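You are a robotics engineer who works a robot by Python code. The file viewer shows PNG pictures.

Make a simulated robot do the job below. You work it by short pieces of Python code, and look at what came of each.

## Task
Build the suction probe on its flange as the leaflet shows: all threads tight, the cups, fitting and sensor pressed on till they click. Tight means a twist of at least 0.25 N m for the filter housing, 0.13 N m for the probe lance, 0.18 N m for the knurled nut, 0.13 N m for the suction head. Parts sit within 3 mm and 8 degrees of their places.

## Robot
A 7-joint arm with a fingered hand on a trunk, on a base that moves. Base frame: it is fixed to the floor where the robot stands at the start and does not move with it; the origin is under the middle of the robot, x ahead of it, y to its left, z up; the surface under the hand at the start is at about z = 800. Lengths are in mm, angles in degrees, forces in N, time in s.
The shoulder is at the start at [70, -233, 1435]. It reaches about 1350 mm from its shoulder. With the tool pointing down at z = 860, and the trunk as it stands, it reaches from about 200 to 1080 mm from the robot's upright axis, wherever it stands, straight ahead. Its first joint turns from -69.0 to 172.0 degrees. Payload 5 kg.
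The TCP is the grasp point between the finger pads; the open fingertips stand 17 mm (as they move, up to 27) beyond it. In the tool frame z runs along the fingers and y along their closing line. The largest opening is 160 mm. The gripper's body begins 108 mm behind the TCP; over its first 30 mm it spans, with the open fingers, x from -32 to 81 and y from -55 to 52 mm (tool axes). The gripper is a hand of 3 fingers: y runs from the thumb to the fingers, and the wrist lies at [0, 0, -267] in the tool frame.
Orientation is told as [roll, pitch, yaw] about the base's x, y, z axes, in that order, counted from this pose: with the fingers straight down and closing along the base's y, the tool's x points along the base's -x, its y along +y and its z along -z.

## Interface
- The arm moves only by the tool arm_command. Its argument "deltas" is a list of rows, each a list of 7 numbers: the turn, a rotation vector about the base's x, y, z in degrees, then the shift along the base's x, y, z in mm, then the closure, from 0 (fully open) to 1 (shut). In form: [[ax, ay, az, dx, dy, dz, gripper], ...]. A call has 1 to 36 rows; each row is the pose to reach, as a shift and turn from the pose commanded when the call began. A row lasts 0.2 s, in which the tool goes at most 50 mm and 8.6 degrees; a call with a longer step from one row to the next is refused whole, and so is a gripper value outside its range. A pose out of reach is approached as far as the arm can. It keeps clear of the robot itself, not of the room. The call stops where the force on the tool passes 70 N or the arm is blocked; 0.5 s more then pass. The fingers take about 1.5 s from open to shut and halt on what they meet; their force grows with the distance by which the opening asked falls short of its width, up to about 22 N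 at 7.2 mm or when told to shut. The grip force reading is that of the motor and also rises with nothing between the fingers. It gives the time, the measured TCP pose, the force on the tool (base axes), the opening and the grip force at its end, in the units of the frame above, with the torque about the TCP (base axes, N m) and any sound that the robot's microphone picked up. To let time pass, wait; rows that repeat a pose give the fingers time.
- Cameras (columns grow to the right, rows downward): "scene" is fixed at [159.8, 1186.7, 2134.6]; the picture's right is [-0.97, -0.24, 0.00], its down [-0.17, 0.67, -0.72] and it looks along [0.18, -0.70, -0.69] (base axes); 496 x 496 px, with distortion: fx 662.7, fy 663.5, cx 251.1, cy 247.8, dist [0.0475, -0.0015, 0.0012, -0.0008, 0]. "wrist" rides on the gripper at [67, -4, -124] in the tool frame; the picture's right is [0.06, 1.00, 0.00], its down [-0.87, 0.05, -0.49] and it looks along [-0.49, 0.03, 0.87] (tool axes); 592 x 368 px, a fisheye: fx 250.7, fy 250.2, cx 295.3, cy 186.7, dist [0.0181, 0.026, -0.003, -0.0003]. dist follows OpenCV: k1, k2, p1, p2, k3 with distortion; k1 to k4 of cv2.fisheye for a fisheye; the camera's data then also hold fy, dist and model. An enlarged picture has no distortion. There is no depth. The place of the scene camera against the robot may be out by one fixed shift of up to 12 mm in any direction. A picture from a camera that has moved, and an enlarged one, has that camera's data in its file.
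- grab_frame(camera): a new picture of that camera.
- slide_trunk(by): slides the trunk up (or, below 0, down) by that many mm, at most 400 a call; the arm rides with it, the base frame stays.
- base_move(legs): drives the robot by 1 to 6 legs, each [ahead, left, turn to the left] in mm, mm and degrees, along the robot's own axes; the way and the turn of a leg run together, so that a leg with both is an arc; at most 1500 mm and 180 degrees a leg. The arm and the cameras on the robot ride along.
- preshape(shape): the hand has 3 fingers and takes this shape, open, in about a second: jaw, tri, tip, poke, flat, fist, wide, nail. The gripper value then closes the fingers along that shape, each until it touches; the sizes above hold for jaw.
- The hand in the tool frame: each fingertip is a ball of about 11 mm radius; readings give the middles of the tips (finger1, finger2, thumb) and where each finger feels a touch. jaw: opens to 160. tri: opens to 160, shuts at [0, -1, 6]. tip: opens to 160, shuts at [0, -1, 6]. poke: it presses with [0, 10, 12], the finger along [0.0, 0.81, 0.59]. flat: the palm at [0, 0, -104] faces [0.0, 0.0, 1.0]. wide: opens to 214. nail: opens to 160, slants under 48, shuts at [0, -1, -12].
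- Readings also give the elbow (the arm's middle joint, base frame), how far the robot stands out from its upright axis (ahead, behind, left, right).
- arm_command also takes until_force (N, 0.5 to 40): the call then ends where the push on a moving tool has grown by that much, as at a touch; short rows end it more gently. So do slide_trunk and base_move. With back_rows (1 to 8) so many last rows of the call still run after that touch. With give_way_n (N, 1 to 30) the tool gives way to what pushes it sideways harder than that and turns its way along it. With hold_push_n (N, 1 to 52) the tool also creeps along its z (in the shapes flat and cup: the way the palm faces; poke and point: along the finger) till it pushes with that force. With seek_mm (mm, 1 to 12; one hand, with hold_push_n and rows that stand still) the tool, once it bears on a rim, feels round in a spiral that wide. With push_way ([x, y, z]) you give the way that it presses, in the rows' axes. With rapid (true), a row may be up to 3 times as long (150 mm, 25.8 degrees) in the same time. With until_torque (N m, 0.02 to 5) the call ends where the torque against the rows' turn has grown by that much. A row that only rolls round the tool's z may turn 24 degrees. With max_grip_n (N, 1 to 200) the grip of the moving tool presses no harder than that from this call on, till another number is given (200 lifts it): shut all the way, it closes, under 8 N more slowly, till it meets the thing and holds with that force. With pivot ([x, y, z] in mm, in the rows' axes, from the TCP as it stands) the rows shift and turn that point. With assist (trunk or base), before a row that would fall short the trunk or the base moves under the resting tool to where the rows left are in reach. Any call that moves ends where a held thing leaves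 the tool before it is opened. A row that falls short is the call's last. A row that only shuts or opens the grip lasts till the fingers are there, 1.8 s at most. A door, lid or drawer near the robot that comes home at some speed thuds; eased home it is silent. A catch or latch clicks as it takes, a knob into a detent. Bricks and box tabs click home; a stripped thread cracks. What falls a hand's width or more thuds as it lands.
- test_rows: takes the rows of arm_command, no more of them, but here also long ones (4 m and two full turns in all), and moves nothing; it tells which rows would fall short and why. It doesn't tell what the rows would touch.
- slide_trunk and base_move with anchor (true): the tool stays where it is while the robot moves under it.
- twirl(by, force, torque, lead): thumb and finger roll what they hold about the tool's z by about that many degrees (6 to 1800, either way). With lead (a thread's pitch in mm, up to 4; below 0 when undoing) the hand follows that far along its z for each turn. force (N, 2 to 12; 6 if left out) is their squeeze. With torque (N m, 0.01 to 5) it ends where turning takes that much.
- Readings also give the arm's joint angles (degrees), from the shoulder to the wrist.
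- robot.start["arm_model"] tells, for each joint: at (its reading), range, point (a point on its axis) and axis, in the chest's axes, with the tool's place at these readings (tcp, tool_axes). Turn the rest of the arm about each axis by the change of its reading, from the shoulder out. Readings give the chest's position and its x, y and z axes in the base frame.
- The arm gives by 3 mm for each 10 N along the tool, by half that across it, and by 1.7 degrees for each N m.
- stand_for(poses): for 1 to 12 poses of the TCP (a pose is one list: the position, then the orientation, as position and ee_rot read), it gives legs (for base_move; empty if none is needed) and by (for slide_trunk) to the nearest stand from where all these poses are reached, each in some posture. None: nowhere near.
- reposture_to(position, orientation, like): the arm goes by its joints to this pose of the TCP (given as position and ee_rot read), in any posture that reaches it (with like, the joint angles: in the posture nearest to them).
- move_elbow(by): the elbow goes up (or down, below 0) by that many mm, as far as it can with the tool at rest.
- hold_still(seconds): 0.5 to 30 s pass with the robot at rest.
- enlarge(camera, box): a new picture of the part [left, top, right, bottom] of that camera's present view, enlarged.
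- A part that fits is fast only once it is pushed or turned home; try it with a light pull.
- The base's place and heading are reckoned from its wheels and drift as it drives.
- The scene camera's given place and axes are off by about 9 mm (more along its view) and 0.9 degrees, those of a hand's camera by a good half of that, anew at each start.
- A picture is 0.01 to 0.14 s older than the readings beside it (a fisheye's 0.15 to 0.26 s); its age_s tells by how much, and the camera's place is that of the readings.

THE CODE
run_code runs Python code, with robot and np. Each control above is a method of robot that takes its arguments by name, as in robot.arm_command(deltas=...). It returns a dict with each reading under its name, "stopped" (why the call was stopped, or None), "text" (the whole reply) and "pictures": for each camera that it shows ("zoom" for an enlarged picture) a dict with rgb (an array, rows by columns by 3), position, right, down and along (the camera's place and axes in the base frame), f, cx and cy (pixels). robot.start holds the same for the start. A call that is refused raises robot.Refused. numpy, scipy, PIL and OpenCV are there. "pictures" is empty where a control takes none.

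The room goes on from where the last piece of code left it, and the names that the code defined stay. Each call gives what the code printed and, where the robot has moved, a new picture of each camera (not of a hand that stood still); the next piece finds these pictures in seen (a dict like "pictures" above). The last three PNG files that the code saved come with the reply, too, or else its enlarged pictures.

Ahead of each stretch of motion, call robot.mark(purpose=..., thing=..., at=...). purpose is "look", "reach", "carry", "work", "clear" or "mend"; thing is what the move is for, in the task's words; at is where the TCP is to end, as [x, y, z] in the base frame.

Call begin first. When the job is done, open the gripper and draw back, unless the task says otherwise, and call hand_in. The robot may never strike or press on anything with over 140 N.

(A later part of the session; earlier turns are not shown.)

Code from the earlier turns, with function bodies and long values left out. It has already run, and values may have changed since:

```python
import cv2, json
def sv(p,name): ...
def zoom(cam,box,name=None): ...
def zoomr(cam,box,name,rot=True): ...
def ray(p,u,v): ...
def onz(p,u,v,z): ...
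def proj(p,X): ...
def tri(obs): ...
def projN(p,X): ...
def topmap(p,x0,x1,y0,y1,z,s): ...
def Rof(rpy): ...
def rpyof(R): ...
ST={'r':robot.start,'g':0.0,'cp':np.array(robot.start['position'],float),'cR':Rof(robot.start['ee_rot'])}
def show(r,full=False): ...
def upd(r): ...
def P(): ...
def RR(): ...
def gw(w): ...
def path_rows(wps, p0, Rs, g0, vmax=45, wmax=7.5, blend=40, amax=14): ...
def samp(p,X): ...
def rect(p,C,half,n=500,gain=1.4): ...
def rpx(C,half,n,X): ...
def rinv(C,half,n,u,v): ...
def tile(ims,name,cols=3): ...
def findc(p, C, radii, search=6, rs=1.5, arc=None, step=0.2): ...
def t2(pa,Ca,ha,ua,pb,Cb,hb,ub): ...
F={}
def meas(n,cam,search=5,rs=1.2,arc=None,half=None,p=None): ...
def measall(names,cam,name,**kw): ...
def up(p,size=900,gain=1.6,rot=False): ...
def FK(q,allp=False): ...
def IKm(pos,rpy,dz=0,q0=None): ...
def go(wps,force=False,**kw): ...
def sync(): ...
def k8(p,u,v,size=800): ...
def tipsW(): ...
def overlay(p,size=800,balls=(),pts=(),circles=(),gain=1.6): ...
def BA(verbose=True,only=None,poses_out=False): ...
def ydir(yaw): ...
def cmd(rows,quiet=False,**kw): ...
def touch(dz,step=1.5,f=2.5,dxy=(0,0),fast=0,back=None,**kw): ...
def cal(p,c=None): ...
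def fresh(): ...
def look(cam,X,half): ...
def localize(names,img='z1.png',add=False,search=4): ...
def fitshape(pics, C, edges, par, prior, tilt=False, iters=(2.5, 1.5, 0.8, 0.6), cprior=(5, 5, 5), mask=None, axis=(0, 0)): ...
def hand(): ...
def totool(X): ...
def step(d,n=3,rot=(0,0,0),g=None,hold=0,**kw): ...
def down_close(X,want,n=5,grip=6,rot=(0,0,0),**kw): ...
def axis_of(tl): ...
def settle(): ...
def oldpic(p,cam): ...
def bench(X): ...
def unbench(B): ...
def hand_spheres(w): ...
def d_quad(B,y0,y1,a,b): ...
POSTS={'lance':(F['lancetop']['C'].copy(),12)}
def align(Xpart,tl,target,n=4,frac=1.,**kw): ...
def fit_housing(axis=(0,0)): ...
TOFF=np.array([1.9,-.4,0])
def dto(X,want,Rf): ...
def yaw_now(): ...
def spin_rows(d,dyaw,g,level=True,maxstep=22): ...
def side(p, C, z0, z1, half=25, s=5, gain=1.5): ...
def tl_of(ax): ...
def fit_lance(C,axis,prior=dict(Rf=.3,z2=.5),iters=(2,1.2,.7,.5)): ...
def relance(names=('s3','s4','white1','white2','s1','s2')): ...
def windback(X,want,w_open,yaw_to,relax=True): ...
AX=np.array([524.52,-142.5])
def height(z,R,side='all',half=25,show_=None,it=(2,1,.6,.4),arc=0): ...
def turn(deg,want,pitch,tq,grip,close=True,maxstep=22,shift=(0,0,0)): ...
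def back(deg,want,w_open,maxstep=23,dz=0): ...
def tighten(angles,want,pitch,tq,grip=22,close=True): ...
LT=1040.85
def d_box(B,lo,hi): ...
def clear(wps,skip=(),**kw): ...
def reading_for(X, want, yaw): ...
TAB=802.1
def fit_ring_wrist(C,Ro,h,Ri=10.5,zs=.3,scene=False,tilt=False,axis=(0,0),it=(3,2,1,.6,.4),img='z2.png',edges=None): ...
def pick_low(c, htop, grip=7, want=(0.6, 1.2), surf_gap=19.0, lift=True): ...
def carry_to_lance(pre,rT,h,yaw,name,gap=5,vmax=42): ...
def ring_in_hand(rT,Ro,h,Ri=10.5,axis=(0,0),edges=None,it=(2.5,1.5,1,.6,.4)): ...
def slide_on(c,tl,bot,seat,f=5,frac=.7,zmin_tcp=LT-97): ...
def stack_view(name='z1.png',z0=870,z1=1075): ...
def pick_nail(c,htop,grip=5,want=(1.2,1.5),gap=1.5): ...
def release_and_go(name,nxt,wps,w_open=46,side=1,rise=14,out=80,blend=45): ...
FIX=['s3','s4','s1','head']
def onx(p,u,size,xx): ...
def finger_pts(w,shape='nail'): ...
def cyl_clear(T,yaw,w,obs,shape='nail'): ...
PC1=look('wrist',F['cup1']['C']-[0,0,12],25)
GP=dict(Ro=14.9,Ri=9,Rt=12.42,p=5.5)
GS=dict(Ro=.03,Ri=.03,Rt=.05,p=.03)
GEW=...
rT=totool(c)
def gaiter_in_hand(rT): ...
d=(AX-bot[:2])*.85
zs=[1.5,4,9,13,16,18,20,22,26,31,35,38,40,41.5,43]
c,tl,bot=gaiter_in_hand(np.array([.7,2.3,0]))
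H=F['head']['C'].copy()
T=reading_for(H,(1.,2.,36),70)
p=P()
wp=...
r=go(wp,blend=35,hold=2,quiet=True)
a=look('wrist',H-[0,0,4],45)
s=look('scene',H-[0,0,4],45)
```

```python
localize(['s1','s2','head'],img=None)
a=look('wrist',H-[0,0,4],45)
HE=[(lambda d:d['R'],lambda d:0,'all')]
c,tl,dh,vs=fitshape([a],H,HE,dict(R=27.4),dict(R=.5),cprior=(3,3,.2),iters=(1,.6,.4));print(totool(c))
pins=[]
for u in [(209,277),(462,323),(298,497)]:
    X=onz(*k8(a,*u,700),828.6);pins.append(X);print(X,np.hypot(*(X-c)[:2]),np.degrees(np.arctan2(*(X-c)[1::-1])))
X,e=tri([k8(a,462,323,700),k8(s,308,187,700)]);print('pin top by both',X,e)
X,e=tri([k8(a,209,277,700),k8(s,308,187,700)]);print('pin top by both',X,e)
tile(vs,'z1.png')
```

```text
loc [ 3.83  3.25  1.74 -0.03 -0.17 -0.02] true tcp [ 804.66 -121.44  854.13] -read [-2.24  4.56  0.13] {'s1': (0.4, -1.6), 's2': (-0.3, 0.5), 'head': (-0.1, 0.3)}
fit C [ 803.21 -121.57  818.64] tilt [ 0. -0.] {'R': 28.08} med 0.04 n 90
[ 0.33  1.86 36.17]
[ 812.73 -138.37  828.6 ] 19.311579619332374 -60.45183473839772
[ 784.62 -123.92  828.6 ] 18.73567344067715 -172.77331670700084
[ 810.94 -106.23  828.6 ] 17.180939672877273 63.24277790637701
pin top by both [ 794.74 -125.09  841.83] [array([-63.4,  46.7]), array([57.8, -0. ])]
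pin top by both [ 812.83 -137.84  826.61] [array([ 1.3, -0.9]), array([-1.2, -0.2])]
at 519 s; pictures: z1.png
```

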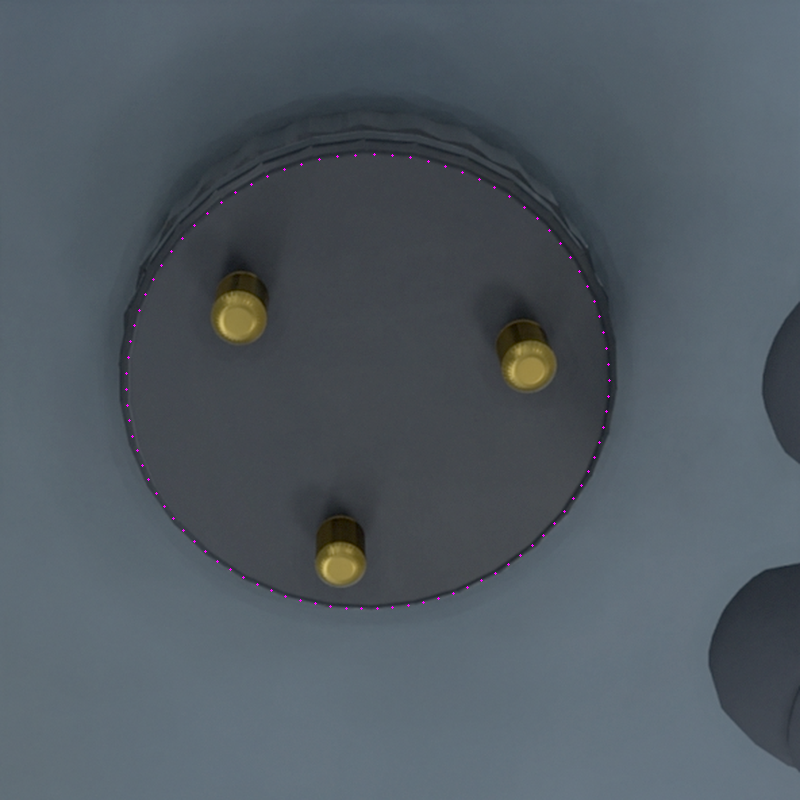

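```python
robot.mark(purpose='reach',thing='black head',at=[float(x) for x in P()-[0,0,34]])
r=pick_low(c,c[2]-TAB,grip=10,want=(.6,1.6))
settle();print(ST['r']['position'],ST['r']['grip_width'],ST['r']['grasp_force'],ST['r'].get('touch'),ST['r']['fingertips'])
t,R=hand();C=t+R@np.array([.6,1.6,2.5]);a=look('wrist',C,45)
c,tl,dh,vs=fitshape([a],C,HE,dict(R=28.08),dict(R=.02),cprior=(3,3,3),iters=(2,1,.6,.4));rT=totool(c);print(rT);tile(vs,'z1.png')
```

```text
down 33.7 [805.3, -123.4, 819.8] [0.8, -0.1, -0.3] None stopped in row 12: the force on the tool changed by as much as was asked; the commanded pose now lies on the row's line, as far along as the tool got
closed 49.7 10.4 [[10.6, 27.4, 7.4], [-12.9, 27.6, 5.3], [0.8, -26.1, 5.1]] [-0.1, -0.6, -0.3]
[805.3, -123.5, 819.8] 49.7 10.1 [[10.9, 28.3, 6.7], [-12.9, 28.9, 5.5], [0.0, -26.9, 4.8]] [[14.7, 36.0, 6.3], [-15.2, 36.1, 6.2], [-0.2, -36.2, 5.3]]
fit C [ 803.65 -123.87  819.1 ] tilt [ 0. -0.] {'R': 28.08} med 0.08 n 88
[1.62 1.75 0.84]
at 524 s; pictures: scene, wrist, z1.png
```

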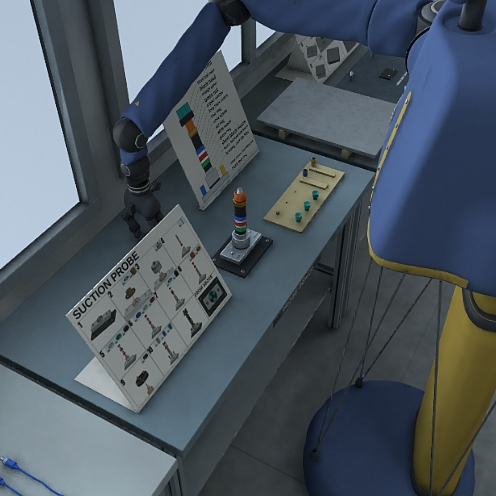

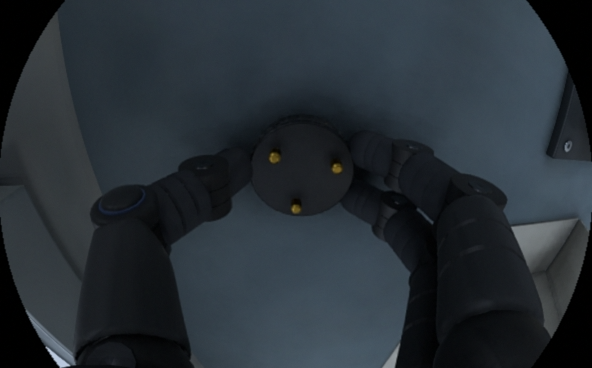

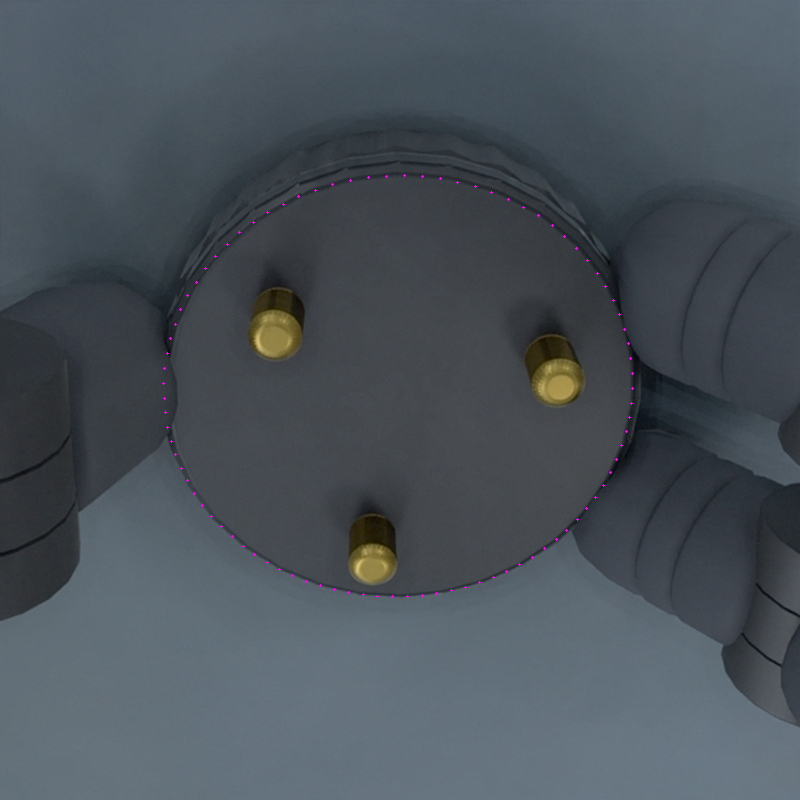

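```python
FIX=['s3','s4','s1','s2'];POSTS.pop('head',None)
p=P();pre=[(p+[0,0,70],[0,0,70],None),(np.array([720,-120,1040.]),[0,0,70],None),(np.array([590,-135,1095.]),[0,0,70],None)]
carry_to_lance(pre,rT,16.5,70,'suction head',vmax=38)
def head_in_hand(rT,img='z2.png'):
    localize(FIX,img='z3.png');t,R=hand();C=t+R@rT
    pics=[look('wrist',C,45),look('scene',C-[0,0,5],45)]
    c,tl,dh,vs=fitshape(pics,C,HE,dict(R=28.08),dict(R=.03),cprior=(3,3,3),iters=(2,1,.6,.4),tilt=True)
    tile([cv2.resize(x,(700,700),interpolation=cv2.INTER_AREA) for x in vs],img)
    bot=c-axis_of(tl)*16.5;print('tool',totool(c),'bottom',bot,'off',AX-bot[:2]);return c,tl,bot
c,tl,bot=head_in_hand(rT)
```

```text
clearance {'L1': 56, 'L1s': 140, 'L2': 103, 'wall': 27, 'plate': 549, 'flange': 157, 'tray': 258, 'lance': 18}
[528.8, -146.5, 1062.5] 49.7 9.6 [[11.3, 28.3, 6.7], [-12.8, 27.7, 6.4], [1.6, -27.4, 5.1]] None
loc [ 1.43  2.71 -0.16 -0.04  0.05  0.01] true tcp [ 527.89 -144.1  1063.8 ] -read [-0.81  2.7   1.5 ] {'s3': (0.3, -0.0), 's4': (-0.2, -0.1)}
fit C [ 525.6  -143.43 1061.81] tilt [-0.58  0.37] {'R': 28.11} med 0.08 n 166
tool [1.52 1.77 0.91] bottom [ 525.49 -143.59 1045.31] off [-0.97  1.09]
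at 528 s; pictures: scene, wrist, z3.png, z2.png
```

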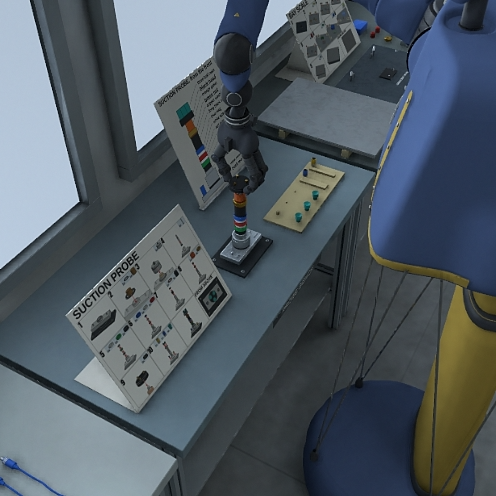

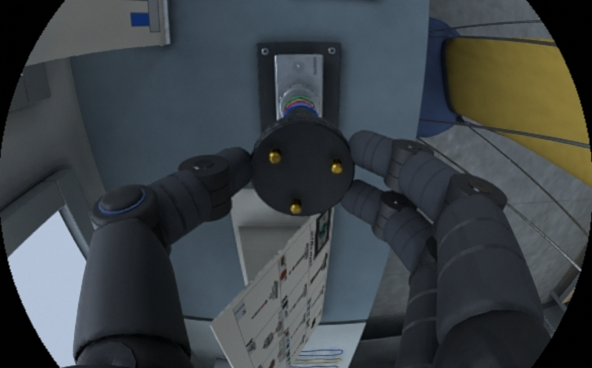

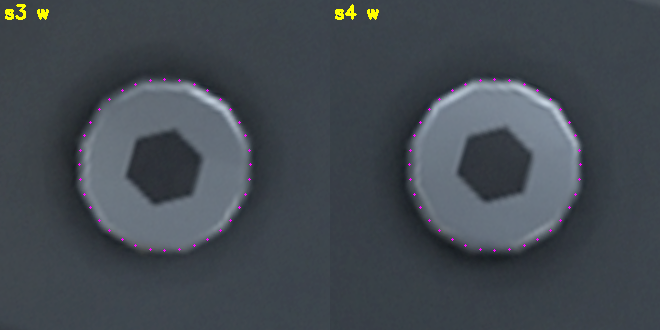

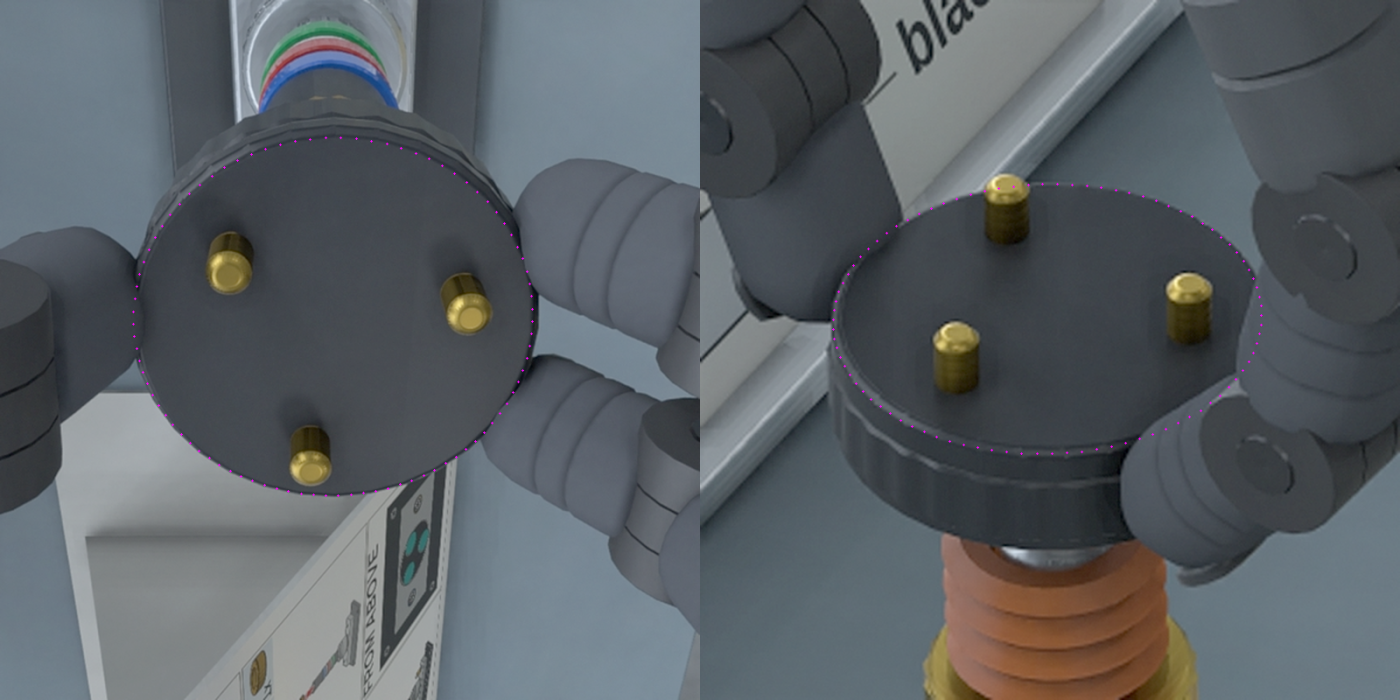

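```python
d=(AX-bot[:2])*.85
zs=[.5,2,3.5,5,6.5,8,9.5,11,12.5,14,15.5,17]
r=cmd([[0,0,0,*(d*min(1,(i+1)/1)),-z,1.] for i,z in enumerate(zs)],until_force=3,quiet=True);print(r['position'],r['wrist_force'],r['ft_torque'],r['grip_width'],r['stopped'])
settle();c,tl,bot=head_in_hand(rT)
```

```text
[527.4, -144.3, 1052.1] [1.0, 0.9, -0.4] [0.0, 0.01, -0.01] 49.7 stopped in row 9: the force on the tool changed by as much as was asked; the commanded pose now lies on the row's line, as far along as the tool got
loc [ 1.81  1.8   0.75 -0.06  0.06  0.  ] true tcp [ 526.11 -141.77 1052.39] -read [-1.29  2.53  0.29] {'s3': (0.1, 0.2), 's4': (-0.0, -0.3)}
fit C [ 524.55 -142.68 1051.59] tilt [0.29 0.14] {'R': 28.09} med 0.07 n 168
tool [1.47 1.55 0.91] bottom [ 524.51 -142.59 1035.09] off [0.01 0.09]
at 531 s; pictures: scene, wrist, z3.png, z2.png
```

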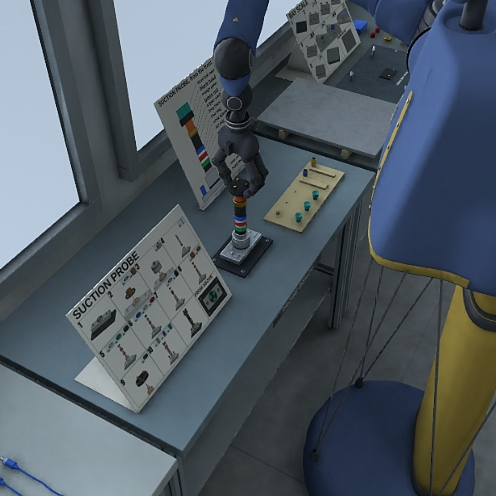

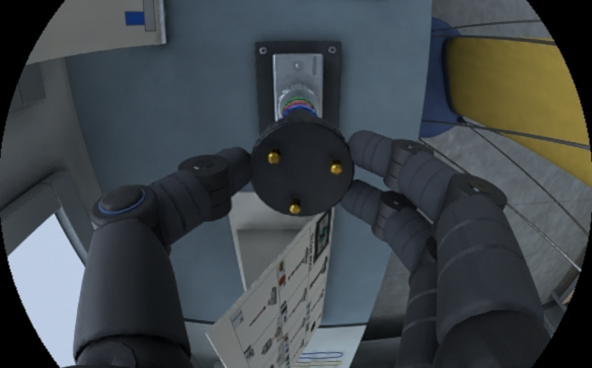

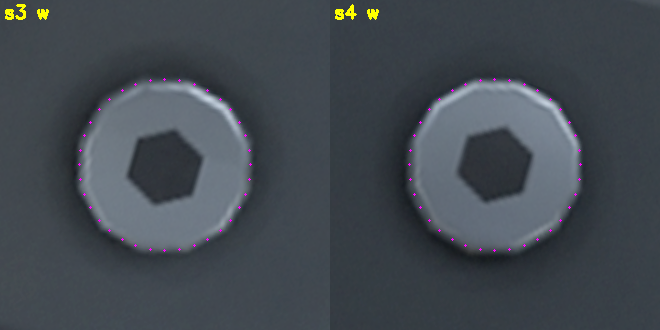

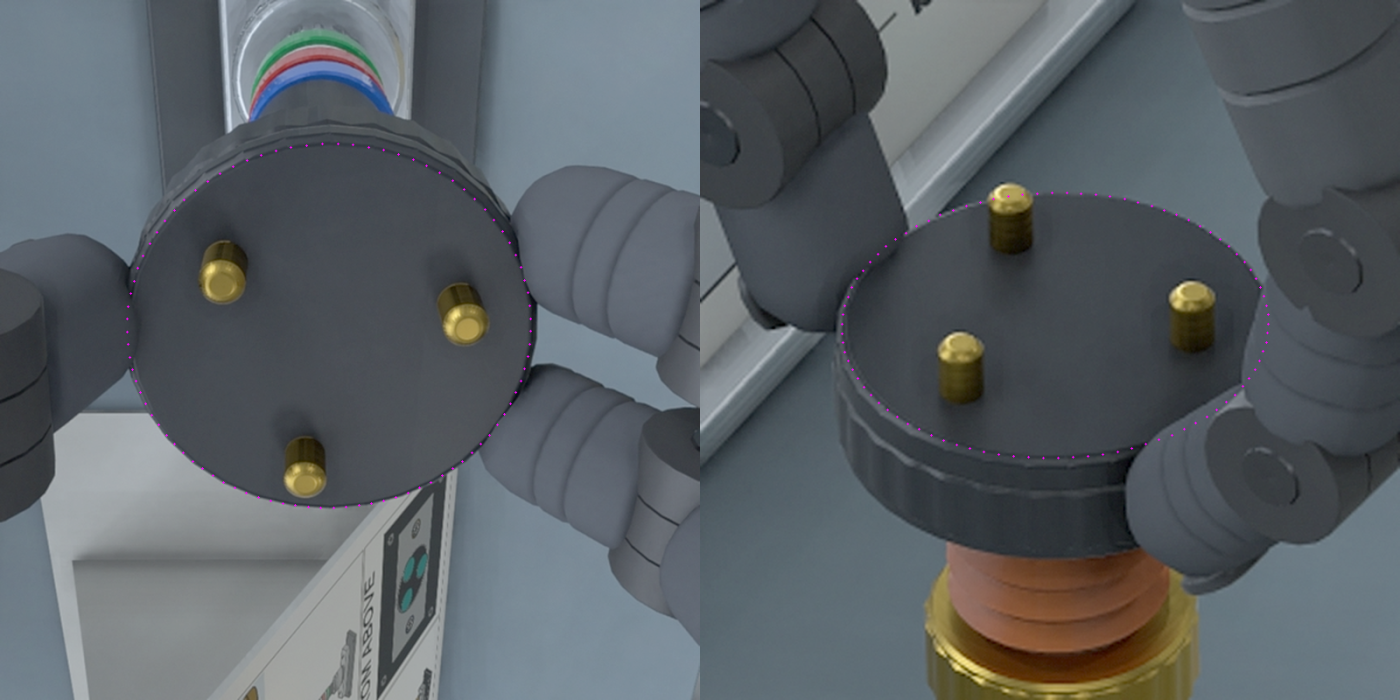

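```python
YAW=[yaw_now()]
robot.mark(purpose='work',thing='suction head',at=[float(x) for x in P()-[0,0,6]])
wantH=(1.47,1.55)
piv=RR()@(np.array([wantH[0],wantH[1],0])-TOFF);piv[2]=0
ang=[3,8]+list(np.arange(16,137,8.0))+[141]
rows=[[0,0,0,0,0,0,1.]]*2+[[0,0,-a,0,0,-1.75*a/360,1.] for a in ang]
y0=yaw_now()
r=cmd(rows,pivot=[float(x) for x in piv],hold_push_n=3.5,max_grip_n=10,quiet=True);YAW[0]-=(y0-yaw_now())%360
print(r['position'],r['ee_rot'],r['wrist_force'],r['ft_torque'],r['grip_width'],r['joint angles'],r['stopped'],YAW)
settle();c,tl,bot=head_in_hand(np.array([1.47,1.55,.9]))
```

```text
[525.3, -143.5, 1050.0] [0.0, 0.2, -71.3] [2.0, -0.8, 4.2] [0.03, -0.05, 0.02] 49.5 [98.0, 38.1, -108.7, 134.2, -75.8, -5.1, 165.8] None [np.float64(-71.3)]
loc [-1.9   0.6  -0.03 -0.02 -0.04 -0.03] true tcp [ 523.66 -144.87 1050.44] -read [-1.64 -1.27  0.34] {'s3': (0.2, 0.1), 's4': (-15.2, -21.1), 's1': (-0.0, 0.1), 's2': (0.1, 0.0)}
fit C [ 524.08 -141.64 1051.  ] tilt [-1.26 -0.44] {'R': 28.09} med 0.1 n 156
tool [2.68 1.99 0.06] bottom [ 524.2  -142.01 1034.5 ] off [ 0.32 -0.49]
at 536 s; pictures: scene, wrist, z3.png, z2.png
```

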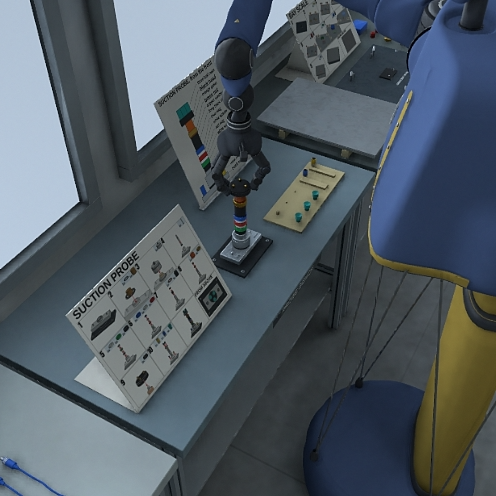

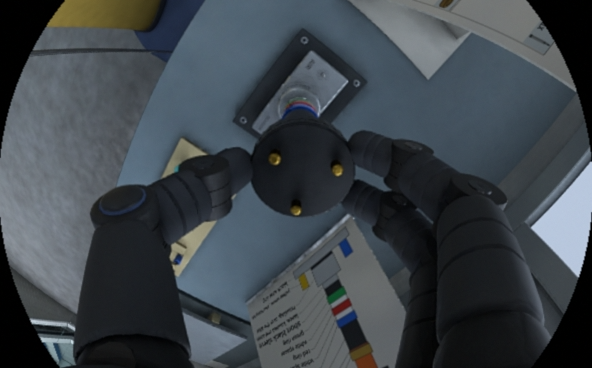

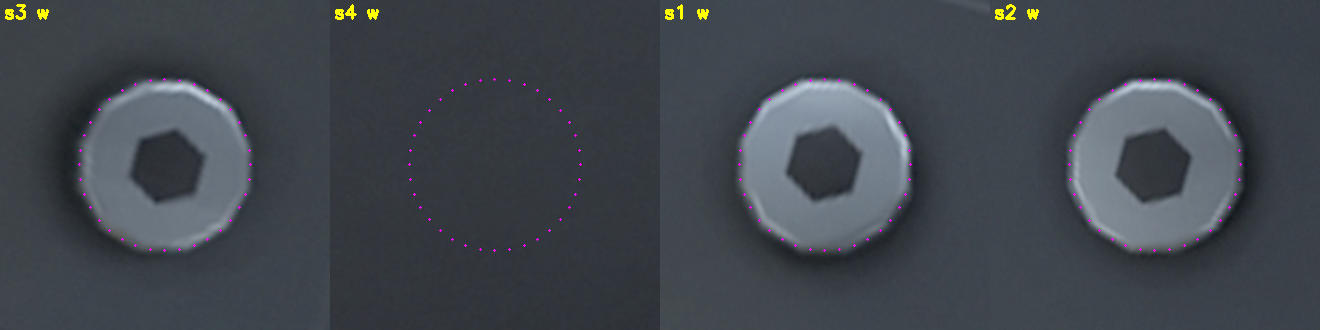

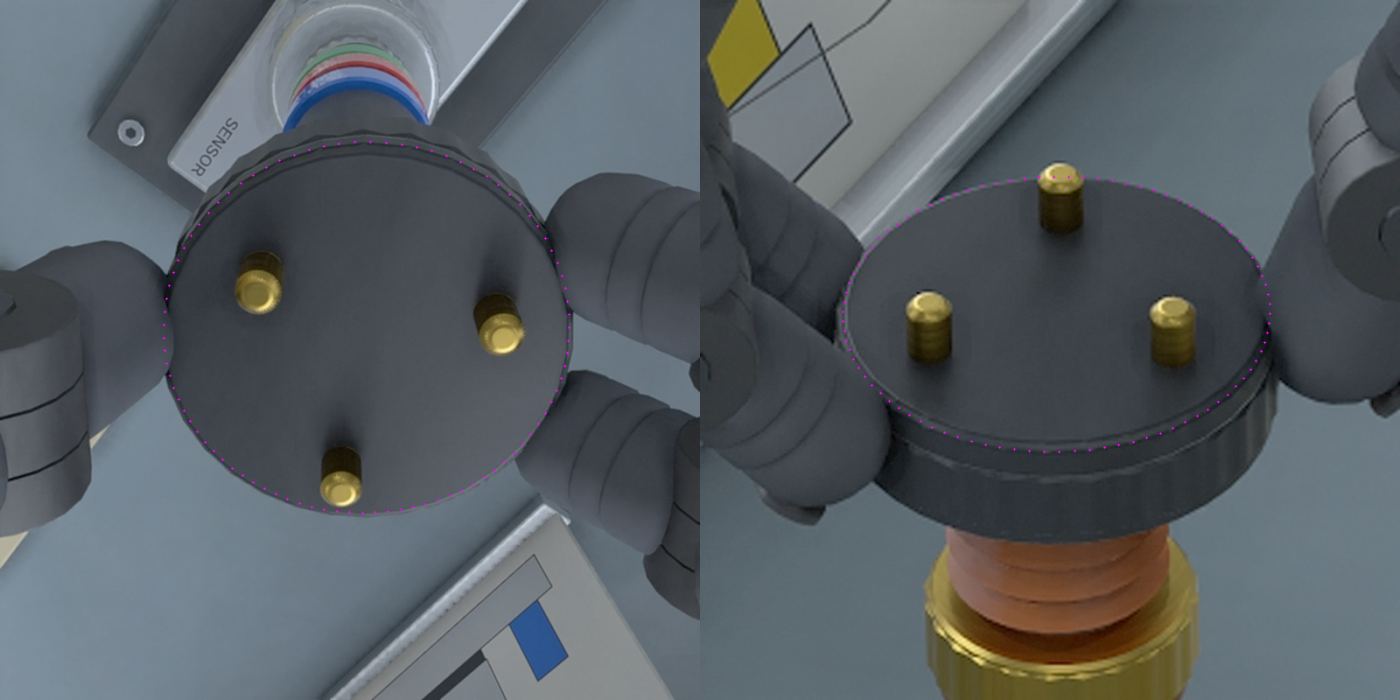

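```python
wantH3=(1.5,1.7,-1.0)
r=windback(np.r_[AX,1050.9],wantH3,68,235,relax=False);print(r['position'],r['ee_rot'],r['joint angles'],r['stopped'],r['wrist_force'])
fresh();localize(FIX,img=None);print('head in tool',totool(np.r_[AX,1050.9]))
def head_z(z): return height(z,28.08,'far',half=45,arc=60)
print(head_z(1050.9))
r=turn(305,wantH3[:2],1.75,.10,10)
settle();print(head_z(1049.4),r['position']);stack_view()
```

```text
[525.0, -141.6, 1046.9] [-0.4, -0.1, -124.8] [105.4, 35.1, -118.3, 134.1, -67.5, -3.8, -140.1] None [-0.4, -0.2, 0.6]
loc [-1.05 -0.63  2.57 -0.   -0.05  0.01] true tcp [ 523.62 -141.62 1044.36] -read [-1.38 -0.02 -2.54] {'s1': (0.6, 15.2), 's2': (-0.5, -0.2)}
head in tool [-0.06  1.77 -4.6 ]
1051.01
  gripped [0.04, -0.41, -0.05] 50.3 10.1 [[10.8, 29.2, 5.5], [-11.7, 28.3, 4.7], [0.2, -26.8, 4.4]]
  turned 305 F [0.4, -2.7, 0.1] T [0.02, 0.02, 0.01] None [101.8, 36.3, -114.6, 133.9, -71.0, -4.9, 164.8] []
1049.11 [524.4, -143.4, 1045.8]
at 548 s; pictures: scene, wrist, z1.png
```

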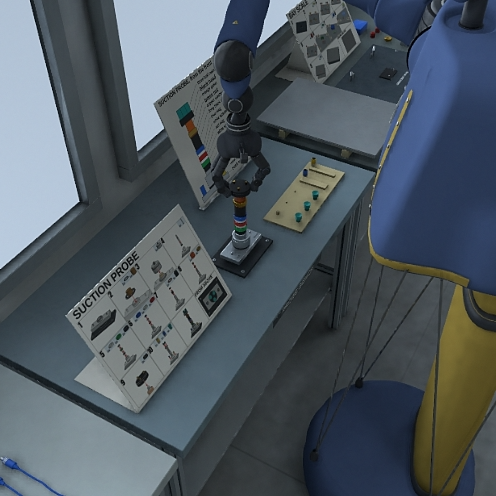

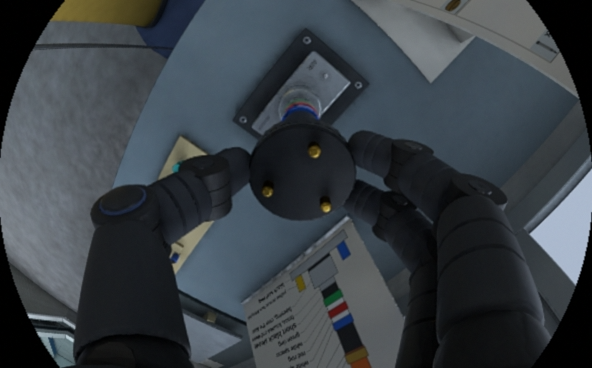

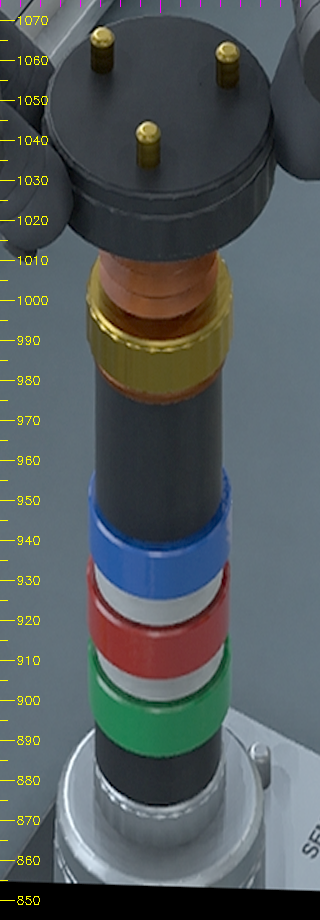

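```python
for i in range(2):
    back(305,wantH3[:2],68)
    r=turn(305,wantH3[:2],1.75,.09,5,maxstep=22 if i==0 else 14)
    settle() if i==1 or r['stopped'] else fresh()
    print(i,r['position'],head_z(1047.6-1.5*i),YAW)
    if r['stopped']: break
stack_view()
```

```text
gripped [0.21, -0.1, 0.19] 52.0 5.2 [[11.1, 28.5, 6.5], [-13.4, 27.5, 6.5], [-0.4, -27.3, 4.3]]
  turned 305 F [1.6, -2.4, 0.2] T [-0.02, -0.02, 0.04] None [101.5, 36.6, -114.2, 134.1, -71.3, -5.2, 164.6] []
0 [524.2, -142.8, 1046.3] 1047.69 [np.float64(-70.2000000000001)]
  gripped [0.34, -0.03, -0.09] 50.4 4.8 [[11.9, 27.9, 5.9], [-11.9, 29.3, 6.5], [-1.1, -27.2, 4.2]]
  turned 305 F [1.7, -1.6, -0.5] T [0.02, -0.06, 0.1] None [101.6, 36.7, -114.2, 134.0, -71.2, -4.9, 164.4] []
1 [525.5, -144.1, 1042.0] 1046.32 [np.float64(-70.30000000000018)]
at 569 s; pictures: scene, wrist, z1.png
```

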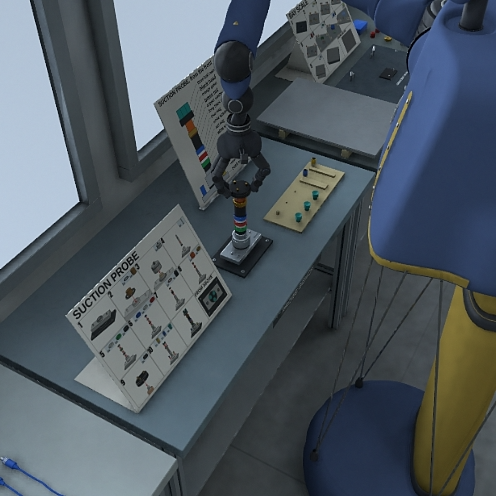

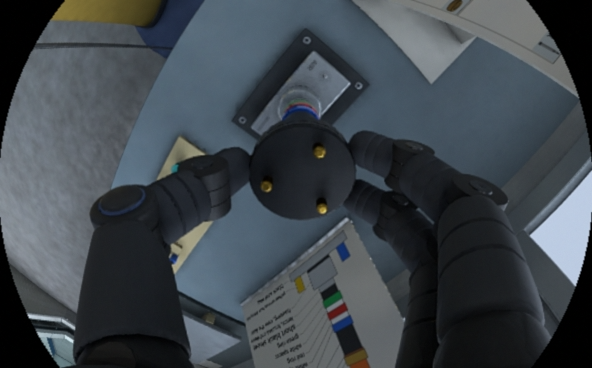

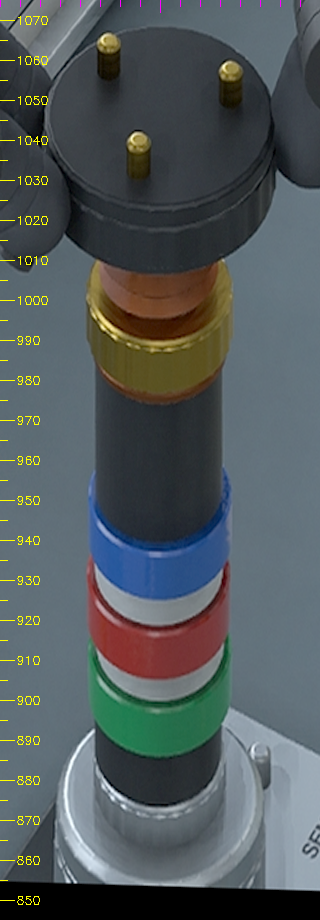

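```python
print(ST['r']['ft_torque'])
back(260,wantH3[:2],68)
r=cmd([[0,0,0,0,0,0,1.]]*2,max_grip_n=10,quiet=True);print(r['grip_width'],r['grasp_force'],r['ft_torque'])
r=tighten([3,8]+list(np.arange(15,254,7.5)),wantH3[:2],1.75,.12,grip=10,close=False)
settle();print(head_z(1045.5),YAW,ST['r']['ft_torque'])
```

```text
[0.04, -0.03, 0.01]
50.4 10.4 [-0.05, -0.01, -0.03]
  turned 15.5
time: 575.9
position: [526.4, -141.6, 1043.1]
ee_rot: [-0.2, -0.5, 174.7]
wrist_force: [2.1, -0.4, 0.0]
ft_torque: [-0.04, -0.01, 0.01]
grip_width: 49.9
grasp_force: 10.2
shape: tip
fingertips: [[14.9, 36.2, 6.1], [-14.9, 36.9, 6.7], [-0.1, -36.1, 4.8]]
touch: [[13.7, 28.1, 5.7], [-10.9, 29.2, 5.5], [-2.4, -26.5, 5.5]]
joint angles: [106.4, 34.2, -121.1, 133.6, -65.0, -4.5, -80.0]
elbow: [538.6, -522.5, 1591.5]
joints allow a turn about the tool's z of: [250.0, -90.0]
trunk travel left (down, up): [-860.0, 80.0]
robot x, y, heading: [-2.9, -5.0, -0.1]
stands out: [625.0, 280.0, 280.0, 623.0]
chest position: [5.4, -5.5, 1471.2]
chest axes: [[1.0, 0.0, -0.0043], [0.0, 1.0, 0.0037], [0.0043, -0.0037, 1.0]]
stopped in row 4: the torque grew by the amount asked; the commanded pose is now the measured one
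1046.34 [np.float64(174.19999999999982)] [-0.05, -0.01, 0.0]
at 576 s; pictures: scene, wrist, 1214_zoom.png
```

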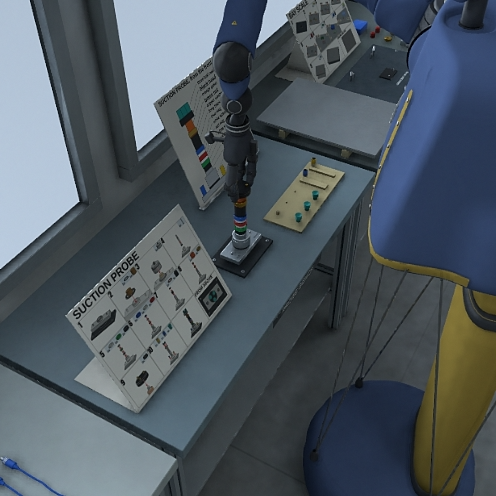

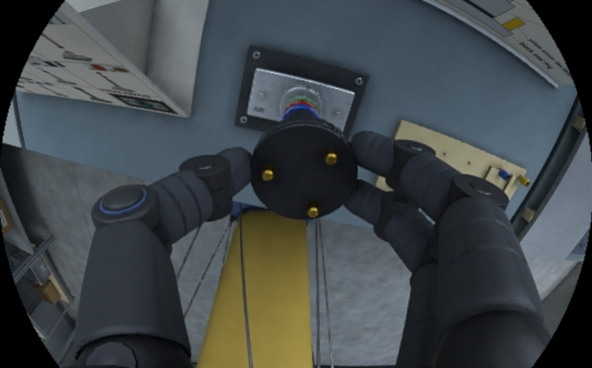

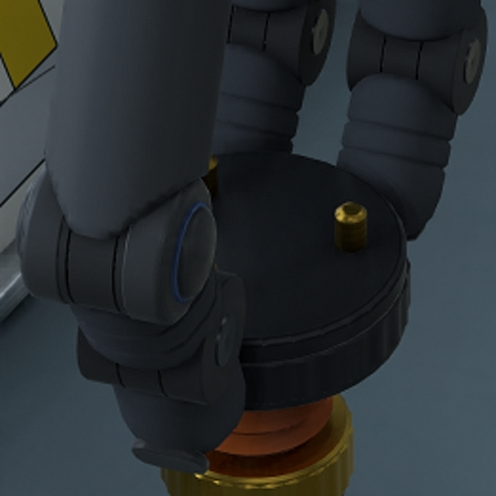

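```python
r=tighten([1]+list(np.arange(2.5,52,1.5)),wantH3[:2],1.75,.17,grip=14,close=False)
ts=[]
for i in range(2):
    r=upd(robot.hold_still(seconds=.5));ts.append(r['ft_torque'])
print(ts)
```

```text
turned 2.2
time: 577.5
position: [526.8, -141.0, 1043.8]
ee_rot: [-0.3, -0.4, 172.4]
wrist_force: [1.6, -0.1, 1.7]
ft_torque: [-0.06, 0.0, -0.04]
grip_width: 49.6
grasp_force: 14.3
shape: tip
fingertips: [[14.9, 36.2, 6.1], [-14.9, 35.4, 6.4], [-0.1, -36.1, 4.8]]
touch: [[12.7, 28.3, 5.7], [-11.0, 29.0, 5.2], [-1.4, -27.7, 4.9]]
joint angles: [106.2, 34.5, -120.8, 133.5, -65.1, -4.3, -78.1]
elbow: [536.4, -527.0, 1589.2]
joints allow a turn about the tool's z of: [250.0, -90.0]
trunk travel left (down, up): [-861.0, 79.0]
robot x, y, heading: [-2.9, -5.0, -0.1]
stands out: [625.0, 280.0, 280.0, 625.0]
chest position: [5.3, -5.2, 1471.2]
chest axes: [[1.0, 0.0, -0.0042], [0.0, 1.0, 0.0035], [0.0042, -0.0035, 1.0]]
stopped in row 4: the torque grew by the amount asked; the commanded pose is now the measured one
[[-0.02, 0.0, -0.04], [-0.05, 0.0, -0.07]]
at 579 s; pictures: scene, wrist
```

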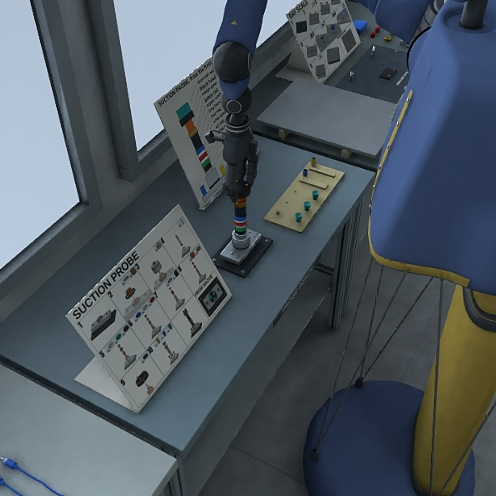

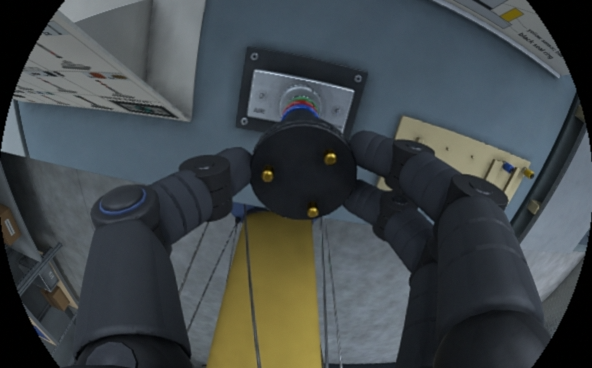

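```python
r=tighten([1,2,2.8,2.8,2.8],wantH3[:2],1.75,.33,grip=14,close=False)
ts=[]
for i in range(2):
    r=upd(robot.hold_still(seconds=.5));ts.append(r['ft_torque'])
print(ts)
```

```text
turned 2.1
time: 580.4
position: [526.9, -141.3, 1043.7]
ee_rot: [-0.1, -0.7, 170.2]
wrist_force: [0.7, 1.1, 0.7]
mean force: [0.25, 1.65, 0.55]
ft_torque: [-0.03, -0.02, 0.21]
grip_width: 49.3
grasp_force: 13.7
shape: tip
fingertips: [[14.4, 34.5, 6.0], [-14.9, 35.4, 6.4], [-0.1, -36.1, 4.8]]
touch: [[13.5, 28.7, 6.0], [-10.6, 28.9, 6.2], [-1.1, -27.2, 3.7]]
joint angles: [106.0, 34.6, -120.7, 133.4, -65.3, -4.2, -75.9]
elbow: [536.4, -526.7, 1585.5]
joints allow a turn about the tool's z of: [250.0, -90.0]
trunk travel left (down, up): [-861.0, 79.0]
robot x, y, heading: [-2.9, -5.0, -0.1]
stands out: [625.0, 280.0, 280.0, 625.0]
chest position: [5.3, -5.0, 1471.1]
chest axes: [[1.0, 0.0, -0.0042], [0.0, 1.0, 0.0034], [0.0042, -0.0034, 1.0]]
[[-0.06, 0.02, 0.19], [-0.06, -0.01, 0.24]]
at 581 s; pictures: scene, wrist
```

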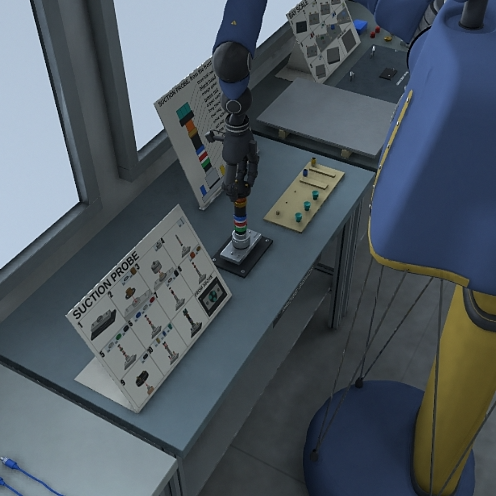

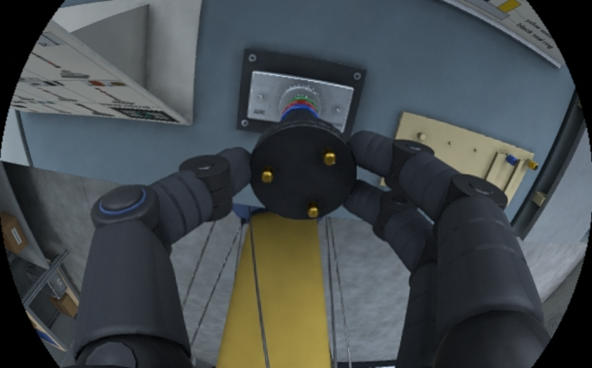

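```python
fresh();localize(FIX+['cup1','cup2','cup3'],img=None)
PA=np.array([538.2,-93.4,849.]);PS=np.array([510.8,-191.6,849.])
wA=look('wrist',PA-[0,0,4],16);wS=look('wrist',PS-[0,0,4],16);sA=look('scene',PA-[0,0,4],16);sS=look('scene',PS-[0,0,4],16)
tile([up(x,500) for x in (wA,wS,sA,sS)],'z1.png',2)
t,R=hand();sh=look('scene',t+[0,0,170],190)
tile([side(sh,np.r_[t[:2],0],t[2]-30,t[2]+340,half=110,s=3)],'z2.png');print(t,R)
sc=look('scene',F['cup1']['C']-[0,0,12],22);sf=look('scene',F['fitting']['C']-[0,0,12],26);ss=look('scene',np.array([389,-578,830.]),30)
wf=look('wrist',F['fitting']['C']-[0,0,12],26);ws=look('wrist',np.array([389,-578,830.]),30)
tile([up(x,500) for x in (sc,sf,ss,PC1,wf,ws)],'z3.png',3)
```

```text
loc [-1.05  2.27  1.78 -0.06 -0.03 -0.01] true tcp [ 524.06 -139.85 1043.37] -read [-2.84  1.45 -0.33] {'s4': (0.2, -0.1), 's1': (-0.0, -0.1), 's2': (-0.0, 0.2)}
[ 523.22 -140.17 1043.49] [[ 0.99 -0.17 -0.01]
 [-0.17 -0.99  0.01]
 [-0.01 -0.   -1.  ]]
at 581 s; pictures: z1.png, z2.png, z3.png
```

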